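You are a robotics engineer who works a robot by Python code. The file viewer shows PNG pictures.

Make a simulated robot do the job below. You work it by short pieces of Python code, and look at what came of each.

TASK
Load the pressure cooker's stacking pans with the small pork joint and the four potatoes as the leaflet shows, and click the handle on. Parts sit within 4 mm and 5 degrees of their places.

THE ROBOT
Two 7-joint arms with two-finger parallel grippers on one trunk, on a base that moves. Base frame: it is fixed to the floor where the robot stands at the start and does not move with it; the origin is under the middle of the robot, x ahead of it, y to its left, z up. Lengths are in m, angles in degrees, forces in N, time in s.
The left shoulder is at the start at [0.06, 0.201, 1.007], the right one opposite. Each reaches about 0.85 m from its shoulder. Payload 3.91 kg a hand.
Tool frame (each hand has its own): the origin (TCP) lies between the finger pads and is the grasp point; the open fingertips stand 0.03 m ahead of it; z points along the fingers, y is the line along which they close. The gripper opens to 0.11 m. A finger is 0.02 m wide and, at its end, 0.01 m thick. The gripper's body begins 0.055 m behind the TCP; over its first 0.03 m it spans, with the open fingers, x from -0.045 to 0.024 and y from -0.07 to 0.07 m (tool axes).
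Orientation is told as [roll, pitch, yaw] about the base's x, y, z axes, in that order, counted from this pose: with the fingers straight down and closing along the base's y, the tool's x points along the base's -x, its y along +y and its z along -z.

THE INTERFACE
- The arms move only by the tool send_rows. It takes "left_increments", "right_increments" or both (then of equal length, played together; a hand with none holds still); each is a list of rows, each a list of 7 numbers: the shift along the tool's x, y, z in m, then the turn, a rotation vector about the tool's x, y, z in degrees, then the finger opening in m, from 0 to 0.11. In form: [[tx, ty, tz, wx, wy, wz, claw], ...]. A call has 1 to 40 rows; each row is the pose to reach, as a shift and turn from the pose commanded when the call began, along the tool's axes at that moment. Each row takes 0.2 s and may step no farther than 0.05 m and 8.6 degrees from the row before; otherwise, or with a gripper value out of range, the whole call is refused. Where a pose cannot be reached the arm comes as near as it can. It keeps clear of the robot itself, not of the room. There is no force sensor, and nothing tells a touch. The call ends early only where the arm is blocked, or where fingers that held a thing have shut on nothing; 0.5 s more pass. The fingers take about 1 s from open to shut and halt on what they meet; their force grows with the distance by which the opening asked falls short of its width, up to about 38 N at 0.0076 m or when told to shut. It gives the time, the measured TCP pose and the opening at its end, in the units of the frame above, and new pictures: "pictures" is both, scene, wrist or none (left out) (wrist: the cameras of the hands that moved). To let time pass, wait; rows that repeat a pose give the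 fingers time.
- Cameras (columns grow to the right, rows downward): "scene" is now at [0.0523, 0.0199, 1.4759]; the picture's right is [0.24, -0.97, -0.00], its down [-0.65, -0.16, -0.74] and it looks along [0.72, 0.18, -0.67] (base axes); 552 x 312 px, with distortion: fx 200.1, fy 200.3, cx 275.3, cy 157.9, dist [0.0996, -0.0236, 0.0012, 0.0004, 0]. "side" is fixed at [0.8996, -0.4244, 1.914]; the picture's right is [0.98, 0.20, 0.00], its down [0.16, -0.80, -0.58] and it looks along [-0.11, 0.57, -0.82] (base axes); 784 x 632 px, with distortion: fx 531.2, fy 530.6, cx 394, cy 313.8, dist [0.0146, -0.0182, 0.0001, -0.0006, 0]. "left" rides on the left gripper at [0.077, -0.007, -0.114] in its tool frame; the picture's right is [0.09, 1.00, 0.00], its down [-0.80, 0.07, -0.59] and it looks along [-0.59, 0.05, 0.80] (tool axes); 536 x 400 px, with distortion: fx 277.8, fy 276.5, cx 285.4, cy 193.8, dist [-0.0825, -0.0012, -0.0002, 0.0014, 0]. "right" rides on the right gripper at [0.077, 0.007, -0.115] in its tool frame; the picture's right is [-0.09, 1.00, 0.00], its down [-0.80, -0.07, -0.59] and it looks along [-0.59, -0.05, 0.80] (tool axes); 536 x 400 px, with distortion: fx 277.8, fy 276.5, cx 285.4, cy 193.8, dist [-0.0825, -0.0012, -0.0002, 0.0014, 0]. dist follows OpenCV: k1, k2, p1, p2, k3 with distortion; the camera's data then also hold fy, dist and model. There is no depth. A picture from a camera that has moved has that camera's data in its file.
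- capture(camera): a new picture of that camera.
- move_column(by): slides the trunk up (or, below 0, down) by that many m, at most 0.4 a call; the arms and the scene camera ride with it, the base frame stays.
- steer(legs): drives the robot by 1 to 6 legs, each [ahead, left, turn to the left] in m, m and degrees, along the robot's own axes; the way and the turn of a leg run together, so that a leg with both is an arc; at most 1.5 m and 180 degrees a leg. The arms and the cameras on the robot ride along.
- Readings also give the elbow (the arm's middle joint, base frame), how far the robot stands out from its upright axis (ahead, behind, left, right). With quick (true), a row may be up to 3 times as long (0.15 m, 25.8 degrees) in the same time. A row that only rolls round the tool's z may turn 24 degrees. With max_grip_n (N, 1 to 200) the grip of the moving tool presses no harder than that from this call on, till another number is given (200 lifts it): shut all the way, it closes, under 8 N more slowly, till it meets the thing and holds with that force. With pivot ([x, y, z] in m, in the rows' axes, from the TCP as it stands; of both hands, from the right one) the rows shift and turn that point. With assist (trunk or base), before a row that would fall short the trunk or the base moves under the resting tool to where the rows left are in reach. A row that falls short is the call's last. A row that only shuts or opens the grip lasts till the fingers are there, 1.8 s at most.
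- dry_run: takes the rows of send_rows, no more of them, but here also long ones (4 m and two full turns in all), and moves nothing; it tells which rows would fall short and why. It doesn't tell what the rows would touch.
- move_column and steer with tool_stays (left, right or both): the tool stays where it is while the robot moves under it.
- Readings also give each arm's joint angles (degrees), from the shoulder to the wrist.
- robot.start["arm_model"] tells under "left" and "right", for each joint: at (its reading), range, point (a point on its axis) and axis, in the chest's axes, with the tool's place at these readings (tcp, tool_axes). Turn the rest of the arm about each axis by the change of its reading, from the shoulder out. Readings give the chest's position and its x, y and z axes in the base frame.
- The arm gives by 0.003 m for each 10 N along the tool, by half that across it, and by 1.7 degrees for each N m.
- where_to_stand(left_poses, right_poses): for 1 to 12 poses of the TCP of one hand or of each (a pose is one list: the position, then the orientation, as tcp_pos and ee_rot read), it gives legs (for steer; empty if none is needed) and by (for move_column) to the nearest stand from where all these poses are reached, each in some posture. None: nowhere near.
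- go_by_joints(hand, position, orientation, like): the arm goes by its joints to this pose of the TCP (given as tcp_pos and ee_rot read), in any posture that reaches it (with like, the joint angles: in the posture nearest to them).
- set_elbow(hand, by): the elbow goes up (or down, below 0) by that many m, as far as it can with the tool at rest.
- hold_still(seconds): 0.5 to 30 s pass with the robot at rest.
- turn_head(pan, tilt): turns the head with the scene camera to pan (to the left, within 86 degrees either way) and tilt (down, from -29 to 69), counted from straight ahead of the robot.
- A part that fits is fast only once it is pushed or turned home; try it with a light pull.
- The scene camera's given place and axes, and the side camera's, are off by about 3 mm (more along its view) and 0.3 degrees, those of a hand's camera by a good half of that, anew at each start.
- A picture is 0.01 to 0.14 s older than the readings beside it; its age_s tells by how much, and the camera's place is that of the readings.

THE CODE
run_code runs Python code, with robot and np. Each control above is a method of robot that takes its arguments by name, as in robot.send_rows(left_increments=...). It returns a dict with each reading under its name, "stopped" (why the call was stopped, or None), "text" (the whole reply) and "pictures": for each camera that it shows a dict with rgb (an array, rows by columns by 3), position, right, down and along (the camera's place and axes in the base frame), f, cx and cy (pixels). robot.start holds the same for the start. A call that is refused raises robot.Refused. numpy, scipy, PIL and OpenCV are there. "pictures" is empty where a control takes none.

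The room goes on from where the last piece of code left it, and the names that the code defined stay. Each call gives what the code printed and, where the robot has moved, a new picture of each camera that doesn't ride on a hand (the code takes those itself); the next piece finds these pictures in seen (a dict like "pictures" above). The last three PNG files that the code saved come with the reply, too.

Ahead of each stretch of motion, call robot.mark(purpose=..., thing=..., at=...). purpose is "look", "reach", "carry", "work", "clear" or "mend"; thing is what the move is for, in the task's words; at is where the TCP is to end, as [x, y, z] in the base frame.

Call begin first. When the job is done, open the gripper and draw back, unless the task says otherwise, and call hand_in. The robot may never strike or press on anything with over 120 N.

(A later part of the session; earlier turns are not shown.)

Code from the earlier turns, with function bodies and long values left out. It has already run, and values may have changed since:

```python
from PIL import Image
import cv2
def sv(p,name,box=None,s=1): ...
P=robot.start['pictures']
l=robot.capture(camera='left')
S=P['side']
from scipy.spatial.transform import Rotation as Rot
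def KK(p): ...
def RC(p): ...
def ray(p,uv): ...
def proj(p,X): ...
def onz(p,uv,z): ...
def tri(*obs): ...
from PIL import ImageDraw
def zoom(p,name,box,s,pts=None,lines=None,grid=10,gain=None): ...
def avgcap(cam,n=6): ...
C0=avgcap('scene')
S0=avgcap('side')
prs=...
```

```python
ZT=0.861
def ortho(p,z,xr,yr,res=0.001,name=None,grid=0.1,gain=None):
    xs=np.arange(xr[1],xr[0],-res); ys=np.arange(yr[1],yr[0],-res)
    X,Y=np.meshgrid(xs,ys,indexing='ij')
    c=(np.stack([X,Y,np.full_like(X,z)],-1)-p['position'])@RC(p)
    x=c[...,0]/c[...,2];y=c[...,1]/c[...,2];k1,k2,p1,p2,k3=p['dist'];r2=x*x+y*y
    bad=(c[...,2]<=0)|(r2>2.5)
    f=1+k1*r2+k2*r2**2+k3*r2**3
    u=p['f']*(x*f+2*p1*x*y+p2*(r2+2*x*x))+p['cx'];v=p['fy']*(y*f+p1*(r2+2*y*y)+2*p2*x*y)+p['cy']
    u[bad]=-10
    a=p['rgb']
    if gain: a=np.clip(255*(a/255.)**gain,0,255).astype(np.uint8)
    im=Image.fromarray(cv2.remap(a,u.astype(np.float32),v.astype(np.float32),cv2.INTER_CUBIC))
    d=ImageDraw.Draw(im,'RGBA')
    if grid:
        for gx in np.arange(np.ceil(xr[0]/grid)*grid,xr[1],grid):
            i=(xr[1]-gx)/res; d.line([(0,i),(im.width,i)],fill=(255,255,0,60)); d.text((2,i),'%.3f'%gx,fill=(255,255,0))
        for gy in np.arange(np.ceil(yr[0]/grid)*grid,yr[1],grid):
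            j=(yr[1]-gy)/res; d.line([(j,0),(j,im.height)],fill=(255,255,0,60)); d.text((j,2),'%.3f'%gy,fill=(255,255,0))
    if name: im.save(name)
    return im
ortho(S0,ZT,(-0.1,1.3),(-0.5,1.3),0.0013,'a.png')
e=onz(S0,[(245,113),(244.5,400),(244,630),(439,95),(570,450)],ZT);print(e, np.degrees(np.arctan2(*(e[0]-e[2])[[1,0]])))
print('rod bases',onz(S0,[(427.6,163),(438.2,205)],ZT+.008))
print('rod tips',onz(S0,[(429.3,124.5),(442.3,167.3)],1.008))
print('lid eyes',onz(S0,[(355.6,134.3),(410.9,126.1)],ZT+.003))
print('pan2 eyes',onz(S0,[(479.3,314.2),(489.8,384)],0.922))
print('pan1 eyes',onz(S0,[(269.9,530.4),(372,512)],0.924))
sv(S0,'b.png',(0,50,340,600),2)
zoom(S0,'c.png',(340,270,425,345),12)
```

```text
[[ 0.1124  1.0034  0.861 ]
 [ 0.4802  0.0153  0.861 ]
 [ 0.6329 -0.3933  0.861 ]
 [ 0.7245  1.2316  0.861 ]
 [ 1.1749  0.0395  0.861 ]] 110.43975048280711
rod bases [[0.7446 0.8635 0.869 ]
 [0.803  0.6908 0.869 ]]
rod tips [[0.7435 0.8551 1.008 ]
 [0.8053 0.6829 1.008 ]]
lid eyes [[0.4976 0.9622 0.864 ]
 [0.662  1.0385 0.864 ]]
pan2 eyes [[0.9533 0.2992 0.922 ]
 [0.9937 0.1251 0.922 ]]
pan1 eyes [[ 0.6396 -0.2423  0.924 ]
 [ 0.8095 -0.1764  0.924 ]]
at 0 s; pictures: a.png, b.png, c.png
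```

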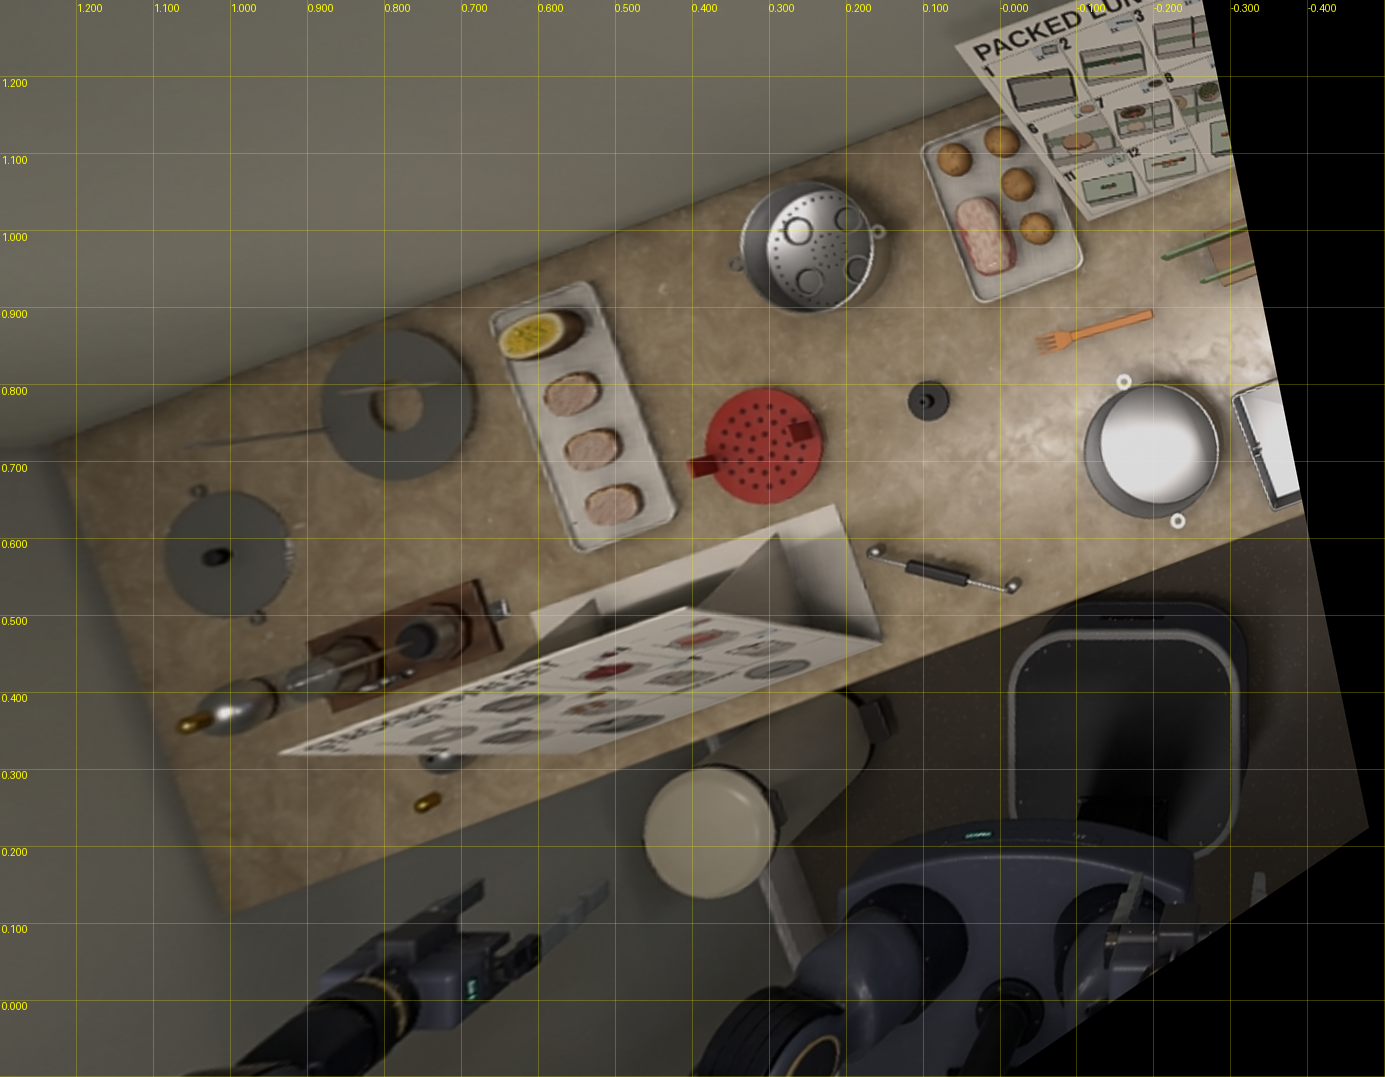

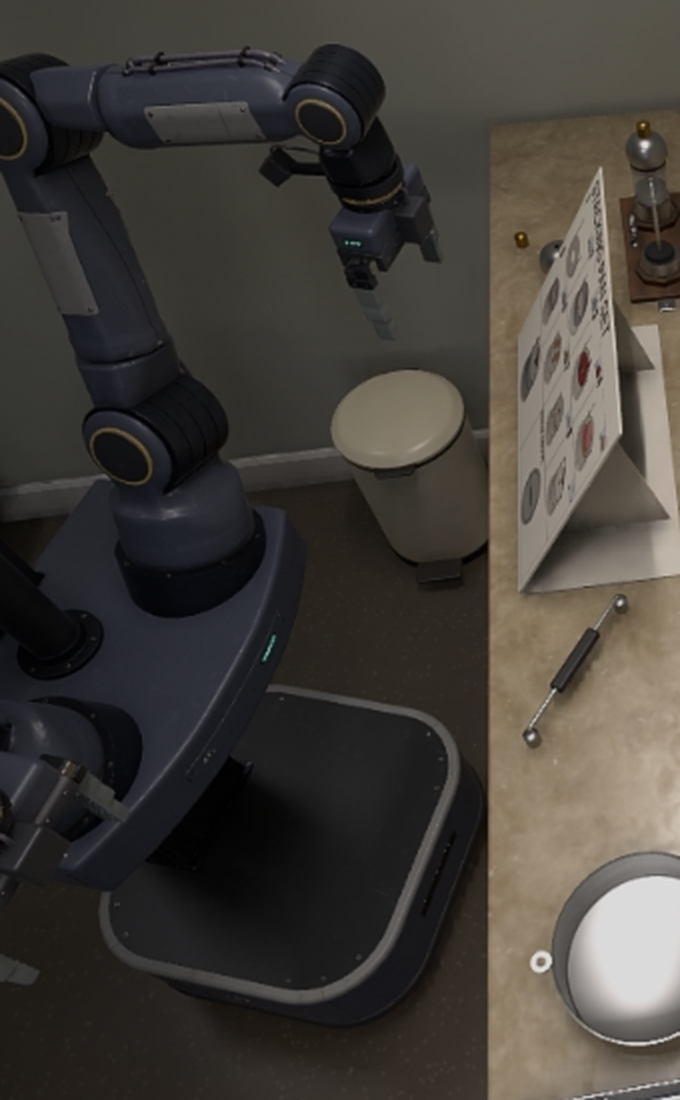

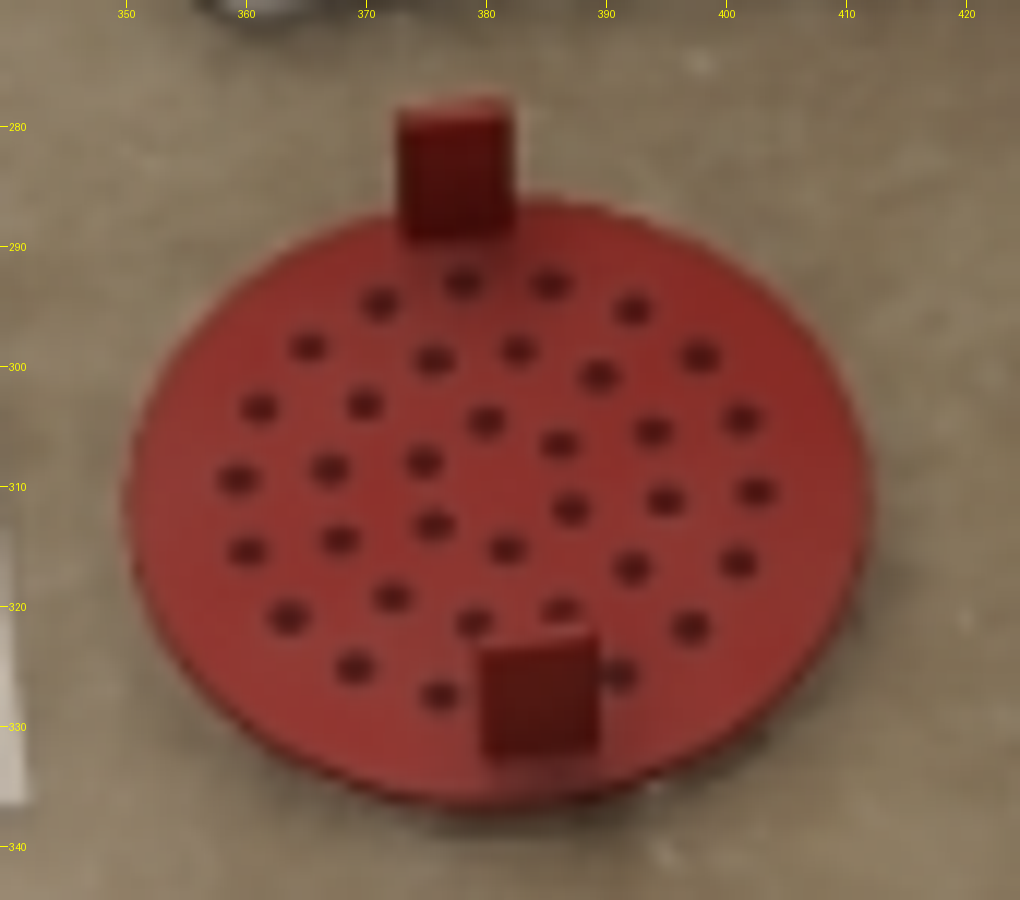

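```python
TH=np.radians(20.44); U=np.array([np.cos(TH),np.sin(TH),0]); V=np.array([-np.sin(TH),np.cos(TH),0]); Z=np.array([0,0,1.])
TB=np.array([U,V,Z]).T
t2b=lambda p:np.array(p,float)@TB.T
b2t=lambda p:np.array(p,float)@TB
zoom(C0,'a.png',(0,0,552,312),2.8,grid=20,gain=0.55)
zoom(S0,'b.png',(0,220,270,580),3.4,grid=20,gain=0.55)
for nm,ps in {'vert':[[.774,.777,1.04,0,0,110]],'v2':[[.774,.777,1.04,0,0,-70]],'v3':[[.774,.777,.92,0,0,20]]}.items():
    print(nm,robot.where_to_stand(left_poses=ps)['text'])
    print(nm,robot.where_to_stand(right_poses=ps)['text'])
```

```text
vert legs: [[0.3, 0.375, 0.0], [0.0, 0.0, -30.0]]
by: -0.1
vert legs: [[0.225, 0.375, 0.0], [0.0, 0.0, 90.0]]
by: -0.1
v2 legs: [[0.3, 0.375, 0.0], [0.0, 0.0, -30.0]]
by: -0.1
v2 legs: [[0.225, 0.375, 0.0], [0.0, 0.0, 90.0]]
by: -0.1
v3 legs: [[0.3, 0.375, 0.0]]
by: -0.1
v3 legs: [[0.225, 0.375, 0.0], [0.0, 0.0, 90.0]]
by: -0.1
at 0 s; pictures: scene, side, a.png, b.png
```

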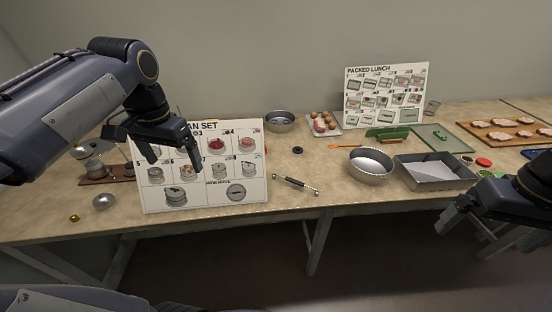

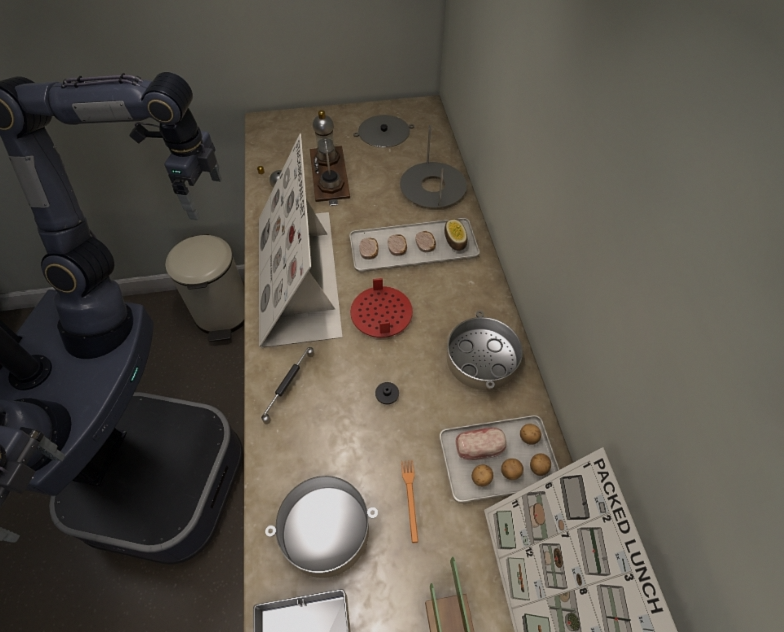

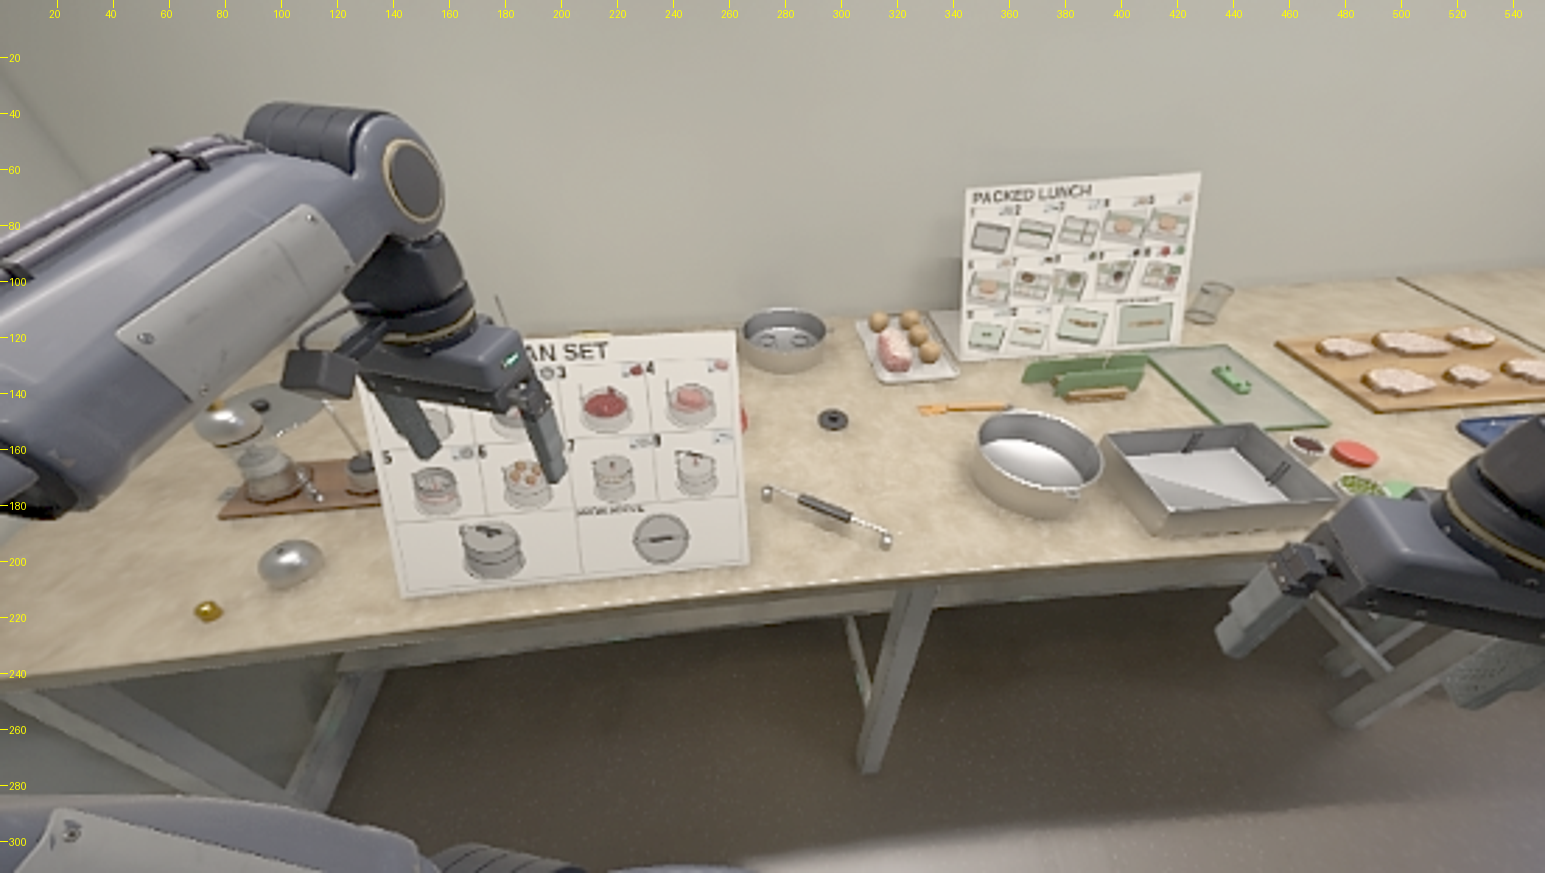

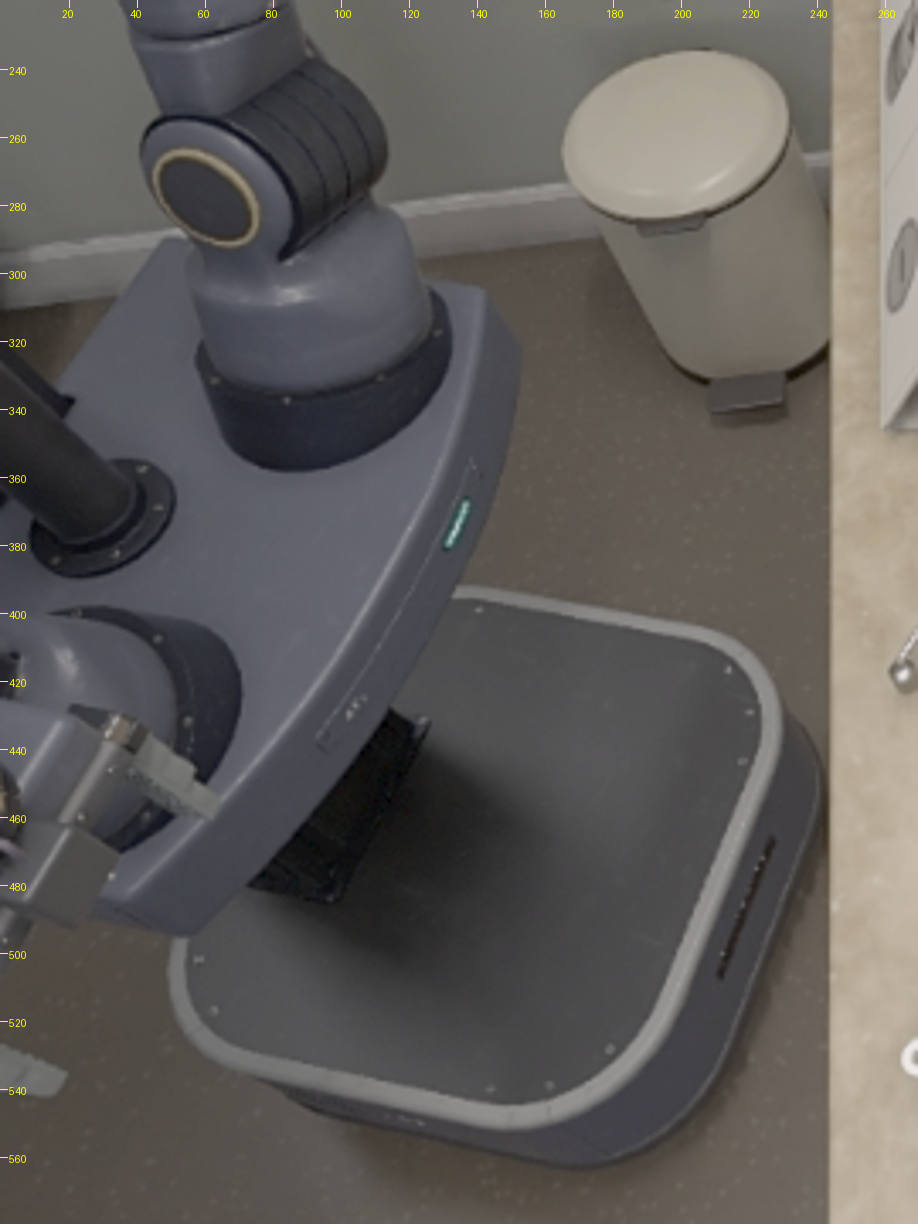

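```python
for z in (0.78,0.8,0.82,0.84,0.86): print(z,onz(S0,[(141,304),(31,486),(105,400),(49,290)],z)[:,:2].ravel())
for z in (0.70,0.72,0.74,0.76): print(z,onz(S0,[(153,323),(54,494),(122,416)],z)[:,:2].ravel())
for z in (0.2,0.25,0.3): print(z,onz(S0,[(170,397),(110,545),(210,490)],z)[:,:2].ravel())
print('bin',b2t(onz(S0,[(208,343),(231,341),(196,323),(220,331),(170,291)],0.01)))
print('bin top',b2t(onz(S0,[(165,265),(232,255),(197,284),(202,235)],0.42)))
print('legs',b2t(onz(C0,[(310,275),(480,259),(485,240)],0)))
print('table',b2t(e))
AM=robot.start['arm_model']
def fk(h,q,pts=False):
    m=AM[h]; R=np.eye(3); t=np.zeros(3); Ps=[]
    for i in range(7):
        p=np.array(m['point'][i]);a=np.array(m['axis'][i]);a=a/np.linalg.norm(a)
        Ps.append(R@p+t)
        Ri=cv2.Rodrigues(a*np.radians(q[i]-m['at'][i]))[0]
        t=t+R@(p-Ri@p); R=R@Ri
    T=R@np.array(m['tcp'])+t; RR=R@np.array(m['tool_axes']).T
    return (T,RR,np.array(Ps)) if pts else (T,RR)
print(fk('left',[0,60,0,2,0,0,0],True))
print('mill top',b2t(tri((C0,(76,143)),(S0,(322,111.5)))[0]),b2t(tri((C0,(114,141)),(S0,(325.5,139)))[0]))
```

```text
0.78 [ 0.0815  0.2601  0.076  -0.2295  0.1289 -0.0144 -0.182   0.255 ]
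0.8 [ 0.096   0.2481  0.0905 -0.233   0.1425 -0.0216 -0.1629  0.243 ]
0.82 [ 0.1104  0.236   0.105  -0.2364  0.1561 -0.0289 -0.1438  0.231 ]
0.84 [ 0.1248  0.2239  0.1196 -0.2399  0.1697 -0.0361 -0.1248  0.219 ]
0.86 [ 0.1393  0.2118  0.1341 -0.2433  0.1833 -0.0433 -0.1057  0.207 ]
0.7 [ 0.0863  0.2547  0.0791 -0.2218  0.1371 -0.017 ]
0.72 [ 0.0997  0.2435  0.0927 -0.2251  0.1497 -0.0237]
0.74 [ 0.1131  0.2323  0.1062 -0.2284  0.1622 -0.0305]
0.76 [ 0.1265  0.2211  0.1197 -0.2318  0.1748 -0.0372]
0.2 [-0.0458  0.2509 -0.0087 -0.2431  0.2217 -0.0295]
0.25 [-0.0182  0.2312  0.0177 -0.2484  0.2415 -0.041 ]
0.3 [ 0.0093  0.2115  0.0442 -0.2537  0.2613 -0.0526]
bin [[ 0.1096  0.59    0.01  ]
 [ 0.2049  0.5847  0.01  ]
 [ 0.0544  0.7022  0.01  ]
 [ 0.1577  0.6436  0.01  ]
 [-0.0704  0.8992  0.01  ]]
bin top [[0.0666 0.6789 0.42  ]
 [0.308  0.6899 0.42  ]
 [0.1868 0.5696 0.42  ]
 [0.1932 0.8114 0.42  ]]
legs [[ 0.5135 -0.282   0.    ]
 [ 0.5122 -1.4337  0.    ]
 [ 0.6287 -1.579   0.    ]]
table [[ 0.4558  0.901   0.861 ]
 [ 0.4553 -0.1534  0.861 ]
 [ 0.4557 -0.5895  0.861 ]
 [ 1.109   0.9011  0.861 ]
 [ 1.1148 -0.3733  0.861 ]]
(array([0.808 , 0.3425, 0.3876]), array([[ 0.4701,  0.0003,  0.8826],
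       [-0.3027,  0.9394,  0.1609],
       [-0.8291, -0.3428,  0.4417]]), array([[ 0.0593,  0.1461, -0.1509],
       [ 0.0592,  0.2013,  0.0003],
       [ 0.147 ,  0.2187,  0.048 ],
       [ 0.3518,  0.2593,  0.1592],
       [ 0.4398,  0.2753,  0.2033],
       [ 0.627 ,  0.3096,  0.2971],
       [ 0.6888,  0.3208,  0.328 ]]))
mill top [0.7048 0.6092 1.029 ] [0.7041 0.4945 1.0265]
at 0 s; pictures: none, as the robot has not moved
```

```python
from scipy.spatial.transform import Slerp
print('base outline',onz(S0,[(241,450),(228,495),(212,535),(175,562),(130,556),(90,545),(232,427)],0.04)[:,:2])
print('top',onz(S0,[(140,392),(205,402),(222,413),(229,432),(213,480),(196,525),(178,545),(150,551),(75,537),(55,522),(50,500)],0.225)[:,:2])
R0=np.diag([-1.,1,-1])
ST=dict(robot.start)
def upd(r):
    for k,v in r.items():
        if k not in('pictures','text'): ST[k]=v
    if r.get('stopped'): print('STOPPED:',r['stopped'])
    return r
def cur(h): return np.array(ST[h+'_tcp_pos'],float),Rot.from_euler('xyz',ST[h+'_ee_rot'],degrees=True).as_matrix()@R0
def curT(h):
    p,R=cur(h); return b2t(p),TB.T@R
def Rz(a): return Rot.from_euler('z',a,degrees=True).as_matrix()
def ori(yaw,tilt=0,tdir=None):
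    if tdir is None: tdir=yaw
    return Rz(tdir)@Rot.from_euler('y',-tilt,degrees=True).as_matrix()@Rz(yaw-tdir)@R0
def eul(R): return Rot.from_matrix(R@R0).as_euler('xyz',degrees=True)
def baseT():
    x,y,hd=ST['robot x, y, heading']; q=b2t([x,y,0]); return np.array([q[0],q[1],hd-np.degrees(TH)])
def show(*hs):
    for h in hs or('left','right'):
        p,R=curT(h); print(h,p,eul(R).round(2),'open',ST[h+'_opening'],'q',ST[h+'_joint angles'],'elbow',b2t(ST[h+'_elbow']).round(3))
    print('base',baseT(),'chest z',ST['chest position'][2],'t',ST['clock'])
def plan(h,wps,o0,win=0.6,start=None):
    # wps: (p,R,opening,speed) in the table frame; None keeps the value
    p,R=start or curT(h); p0,R00=p.copy(),R.copy(); o=o0
    ts=[0];ps=[p];Rs=[R];os_=[o]
    for w in wps:
        w=list(w)+[None]*(4-len(w))
        p2=p if w[0] is None else np.array(w[0],float); R2=R if w[1] is None else w[1]; o2=o if w[2] is None else w[2]; v=w[3] or 0.2
        ang=np.degrees(Rot.from_matrix(R.T@R2).magnitude())
        ts.append(ts[-1]+max(np.linalg.norm(p2-p)/v,ang/39,0.05)); p,R,o=p2,R2,o2; ps.append(p);Rs.append(R);os_.append(o)
    T=ts[-1]+win; n=int(np.ceil(T/0.2)); sl=Slerp(ts,Rot.from_matrix(Rs)); ps=np.array(ps); rows=[]
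    for k in range(1,n+1):
        tt=np.clip(k*T/n-np.linspace(0,win,21),0,ts[-1])
        pk=np.array([np.interp(tt,ts,ps[:,i]).mean() for i in range(3)]); Rk=sl(tt).mean().as_matrix()
        rows.append([*map(float,R00.T@(pk-p0)),*map(float,np.degrees(Rot.from_matrix(R00.T@Rk).as_rotvec())),float(np.clip(np.interp(tt[0],ts,os_),0,0.11))])
    return rows
OP={'left':0.11,'right':0.11}
def go(left=None,right=None,dry=False,win=0.6,delay={},**kw):
    rs={h:plan(h,w,OP[h],win) for h,w in(('left',left),('right',right)) if w}
    for h in rs: rs[h]=[[0,0,0,0,0,0,OP[h]]]*delay.get(h,0)+rs[h]
    n=max(map(len,rs.values()))
    a={h+'_increments':r+[r[-1]]*(n-len(r)) for h,r in rs.items()}
    if dry:
        r=robot.dry_run(**a); print(n,'rows:',r['text']); return r
    r=upd(robot.send_rows(**a,**kw))
    for h in rs: OP[h]=rs[h][-1][6]
    show(*rs); return r
def grip(h,o,**kw):
    r=upd(robot.send_rows(**{h+'_increments':[[0,0,0,0,0,0,o]]},**kw)); OP[h]=o; show(h); return r
def leg_to(frm,to):
    d=Rz(-frm[2])[:2,:2]@(np.array(to[:2])-frm[:2]); a=np.radians(to[2]-frm[2])
    if abs(a)>1e-4:
        M=np.array([[np.sin(a),np.cos(a)-1],[1-np.cos(a),np.sin(a)]])/a; d=np.linalg.solve(M,d)
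    return [float(d[0]),float(d[1]),float(np.degrees(a))]
def toT(p):
    q=dict(p)
    for k in('position','right','down','along'): q[k]=b2t(p[k])
    return q
def cap(c,n=5): return toT(avgcap(c,n))
S0t,C0t=toT(S0),toT(C0)
show()
r=go(left=[([0.45,0.2,1.2],ori(0,30),0.05)],dry=True); print(r.keys())
ortho(S0t,ZT,(0.4,1.15),(-0.65,0.92),0.0011,'a.png')
zoom(C0,'b.png',(285,195,350,285),9,gain=0.5)
```

```text
base outline [[ 0.2122  0.1655]
 [ 0.2264  0.0033]
 [ 0.2234 -0.1312]
 [ 0.1384 -0.2324]
 [-0.013  -0.2443]
 [-0.1581 -0.2392]
 [ 0.147   0.2436]]
top [[-0.1436  0.2386]
 [ 0.0952  0.2469]
 [ 0.1688  0.2193]
 [ 0.218   0.1588]
 [ 0.2285 -0.0038]
 [ 0.2314 -0.1425]
 [ 0.2023 -0.2062]
 [ 0.1284 -0.2379]
 [-0.1094 -0.2458]
 [-0.1921 -0.2184]
 [-0.2438 -0.1617]]
left [0.4375 0.2016 1.1571] [  0.     0.   -20.44] open 0.1099 q [0.0, -5.1, -2.0, 86.6, -20.4, 97.2, -4.8] elbow [0.138 0.286 1.322]
right [ 0.2068 -0.3886  1.1333] [  0.     0.   -20.44] open 0.1101 q [1.1, -7.4, 6.4, 95.7, -19.2, 93.3, 4.4] elbow [-0.096 -0.301  1.321]
base [ -0.0022   0.0008 -20.44  ] chest z 1.0055 t 0.0
8 rows: every row is in reach
dict_keys(['stopped', 'text', 'every row is in reach', 'pictures'])
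at 0 s; pictures: scene, side, a.png, b.png
```

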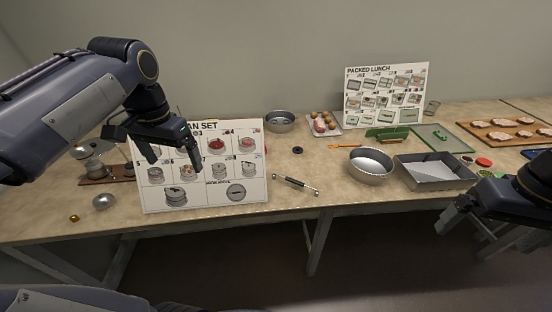

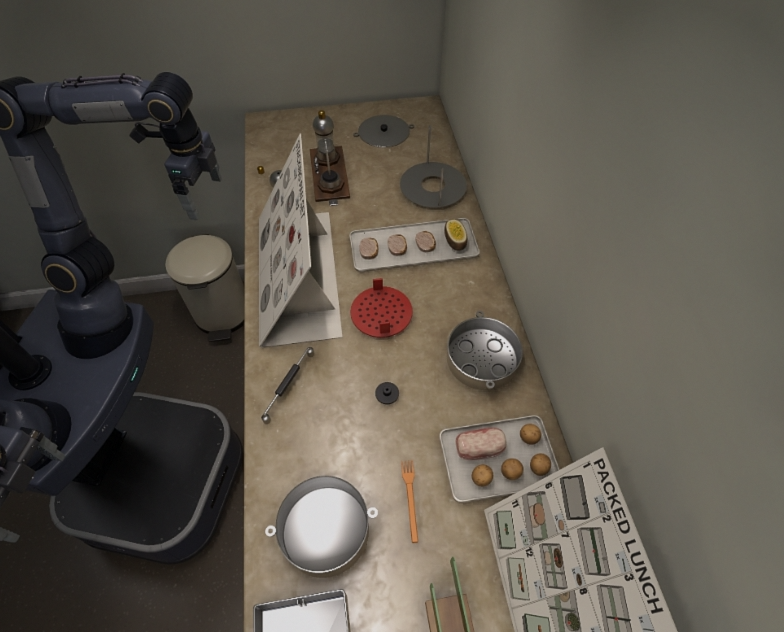

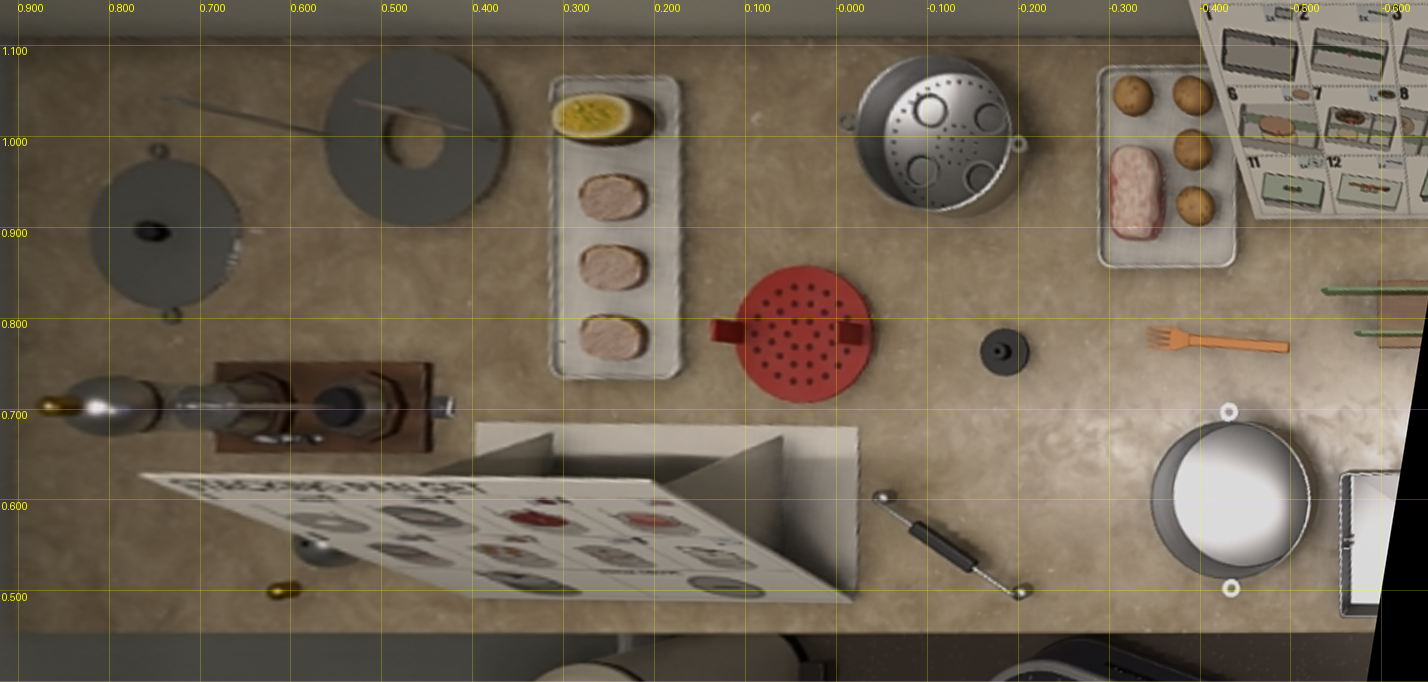

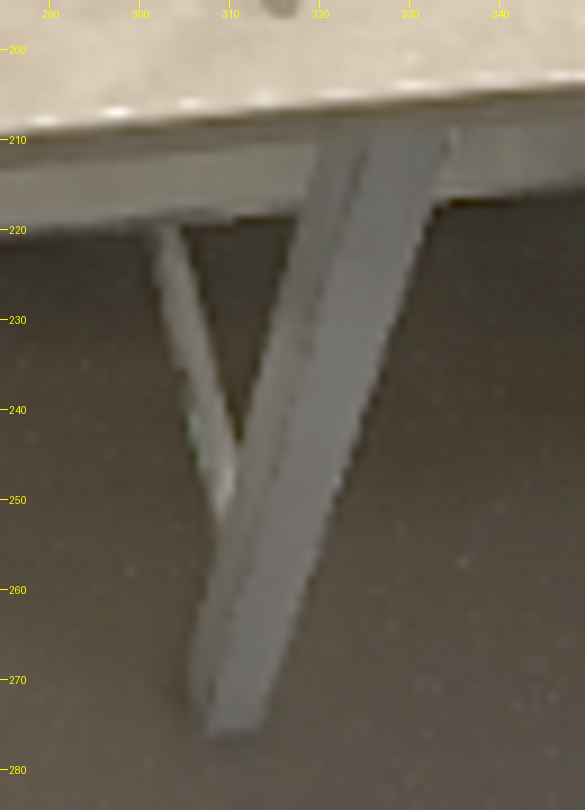

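```python
def mark(pu,th,at): robot.mark(purpose=pu,thing=th,at=[float(x) for x in t2b(at)])
mark('reach','carrier of the stacking pans',[0.993,0.365,0.96])
upd(robot.move_column(by=0.12))
go(left=[([0.545,0.12,1.21],ori(-10,30),0.06)])
L1=cap('left')
sv(np.ascontiguousarray(L1['rgb'][::-1,::-1]),'a.png',(0,150,536,400),3)
```

```text
left [0.5439 0.1213 1.21  ] [  0.1  -29.8  -10.04] open 0.0601 q [-1.2, 0.0, 0.8, 101.8, -30.7, 51.2, 20.8] elbow [0.165 0.275 1.442]
base [ -0.0022   0.0008 -20.44  ] chest z 1.1254 t 4.7
at 5 s; pictures: scene, side, a.png
```

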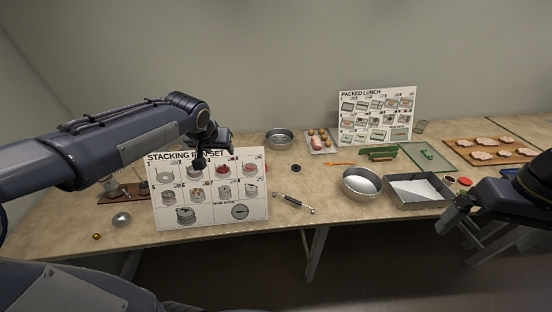

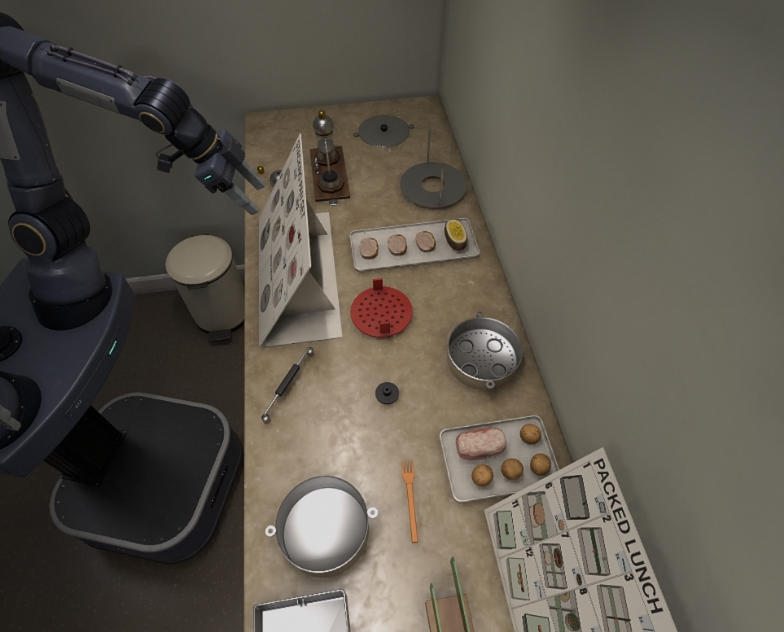

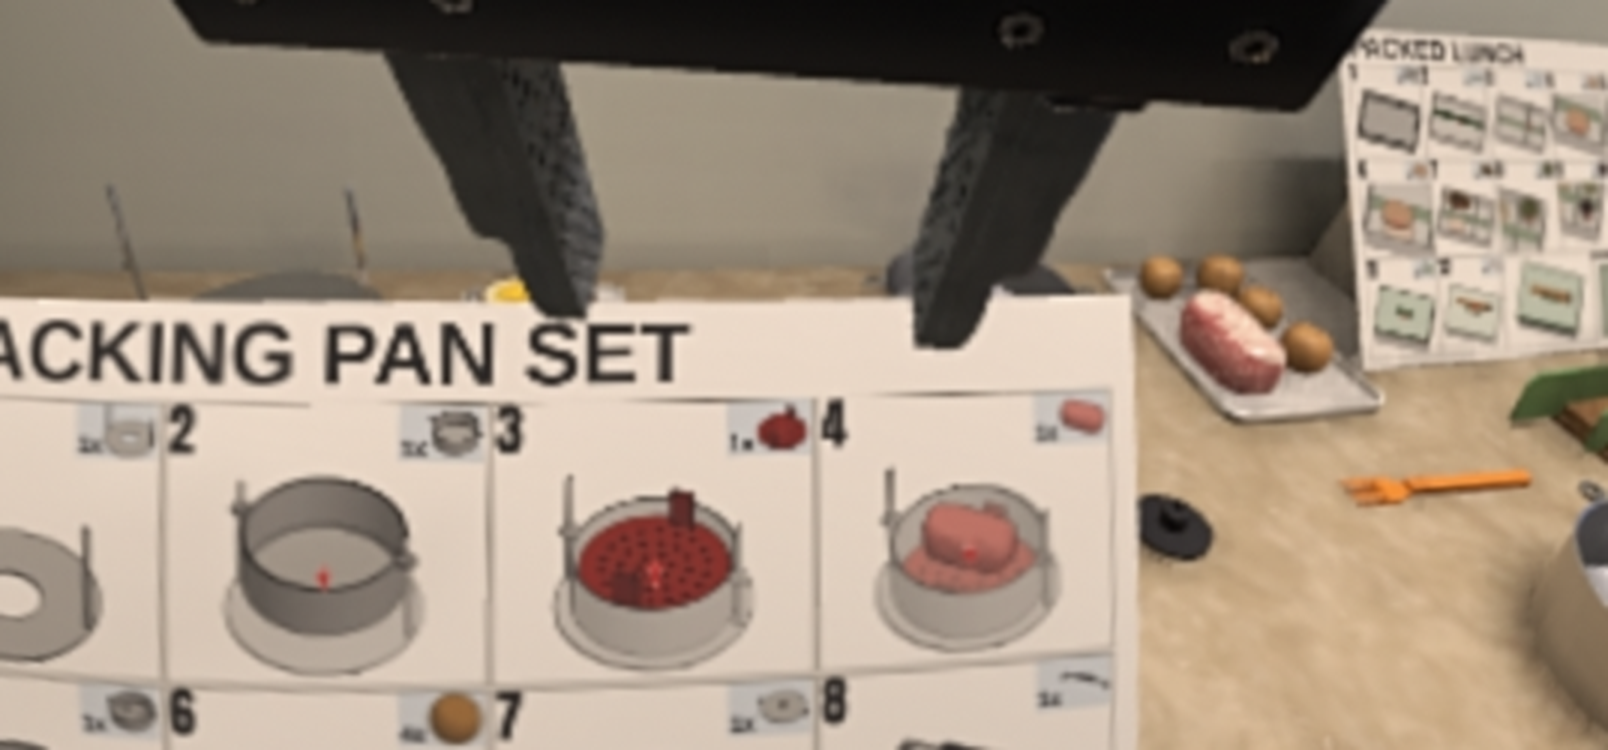

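```python
def warp(p,O,ex,ey,w,h,res,gain=None):
    a,b=np.meshgrid(np.arange(0,w,res),np.arange(0,h,res))
    X=O+a[...,None]*ex+b[...,None]*ey
    c=(X-p['position'])@RC(p); x=c[...,0]/c[...,2];y=c[...,1]/c[...,2];k1,k2,p1,p2,k3=p['dist'];r2=x*x+y*y
    f=1+k1*r2+k2*r2**2
    u=p['f']*(x*f+2*p1*x*y+p2*(r2+2*x*x))+p['cx'];v=p['fy']*(y*f+p1*(r2+2*y*y)+2*p2*x*y)+p['cy']
    return Image.fromarray(cv2.remap(p['rgb'],u.astype(np.float32),v.astype(np.float32),cv2.INTER_LANCZOS4))
TR=b2t([0.6088,0.1996,1.126]);BR=b2t([0.4683,0.1513,0.8668]);ey=(BR-TR)/np.linalg.norm(BR-TR)
print(TR,BR)
warp(L1,TR+[0.004,0.215,0]+ey*0.03,np.array([-0.017,-1,0]),ey,0.215,0.1,0.00014).save('a.png')
C1=cap('scene'); zoom(C1,'b.png',(135,140,275,235),9)
zoom(L1,'c.png',(400,135,520,200),10)
```

```text
[ 0.6402 -0.0256  1.126 ] [ 0.4917 -0.0218  0.8668]
at 5 s; pictures: a.png, b.png, c.png
```

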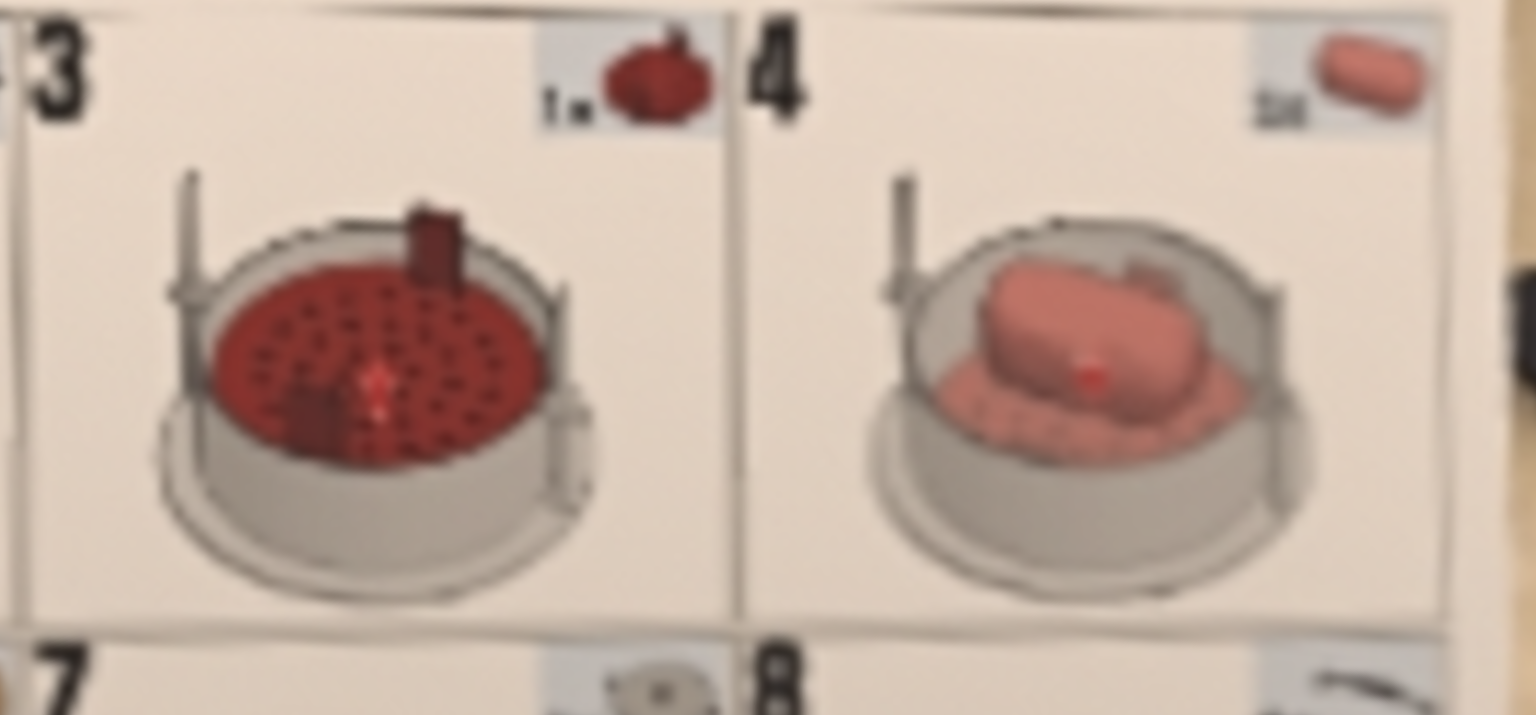

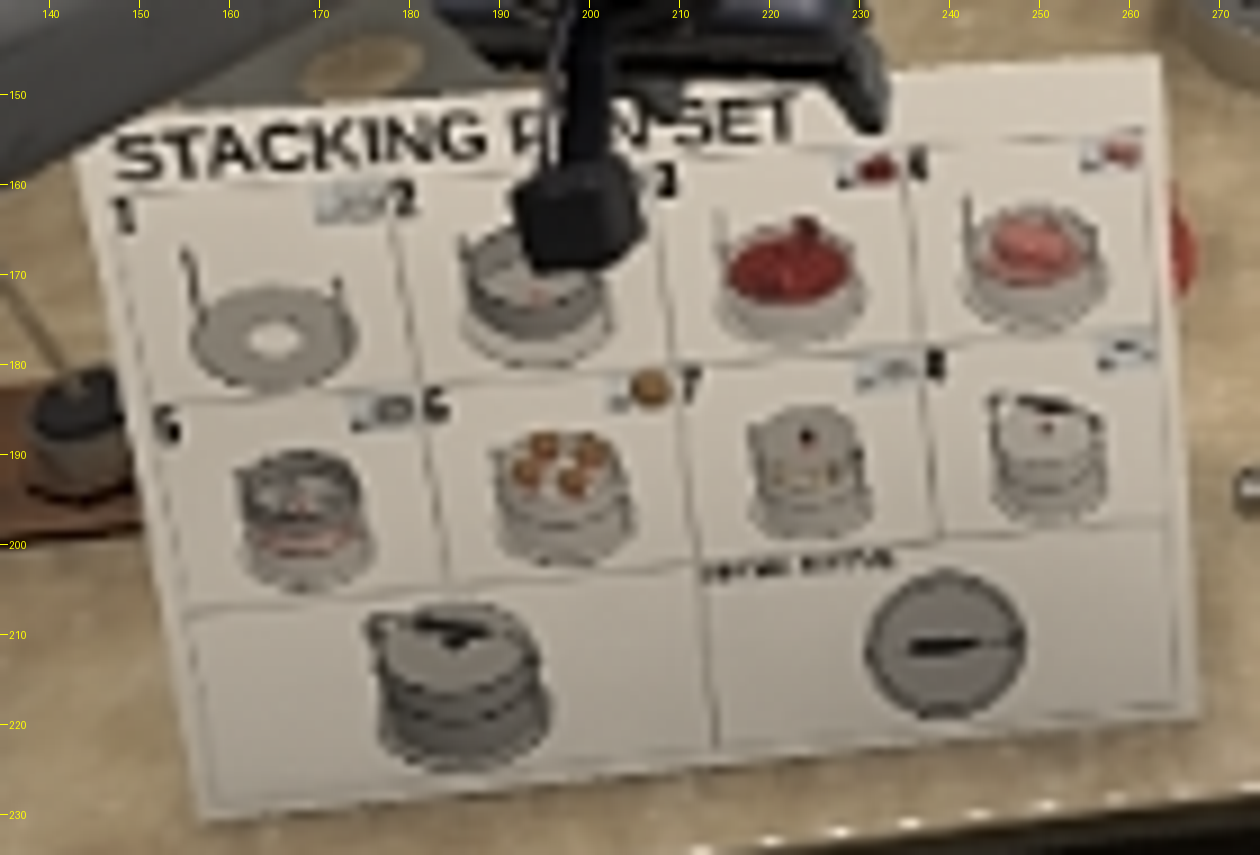

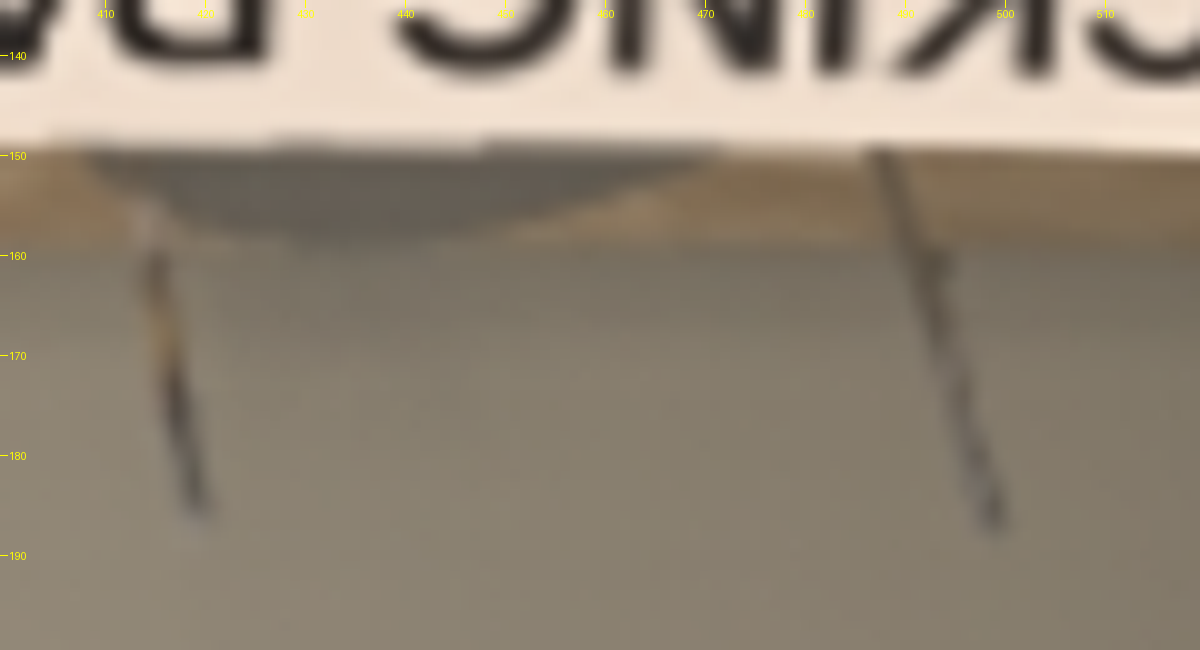

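```python
print(tri((L1,(419.5,187)),(S0t,(442.3,167.3))),tri((L1,(499.3,188.3)),(S0t,(429.3,124.5))))
upd(robot.steer(legs=[leg_to(baseT(),[0.262,0.08,0])]))
show()
L2=cap('left'); zoom(L2,'a.png',(150,0,536,240),4,grid=20)
```

```text
(array([0.9954, 0.3666, 0.9996]), [array([0.4, 0.4]), array([-0. ,  0.5])]) (array([0.9968, 0.5463, 1.0025]), [array([0.6, 0.5]), array([0.1, 0.6])])
left [0.7223 0.3882 1.2102] [  0.   -30.1   11.06] open 0.0601 q [-1.3, -0.1, 0.8, 102.0, -30.9, 50.9, 21.0] elbow [0.317 0.399 1.446]
right [ 0.5898 -0.2087  1.2547] [0.   0.1  0.66] open 0.1101 q [0.9, -7.3, 6.2, 95.7, -19.2, 93.3, 4.4] elbow [ 0.279 -0.238  1.442]
base [0.259  0.0793 0.56  ] chest z 1.1253 t 7.2
at 7 s; pictures: scene, side, a.png
```

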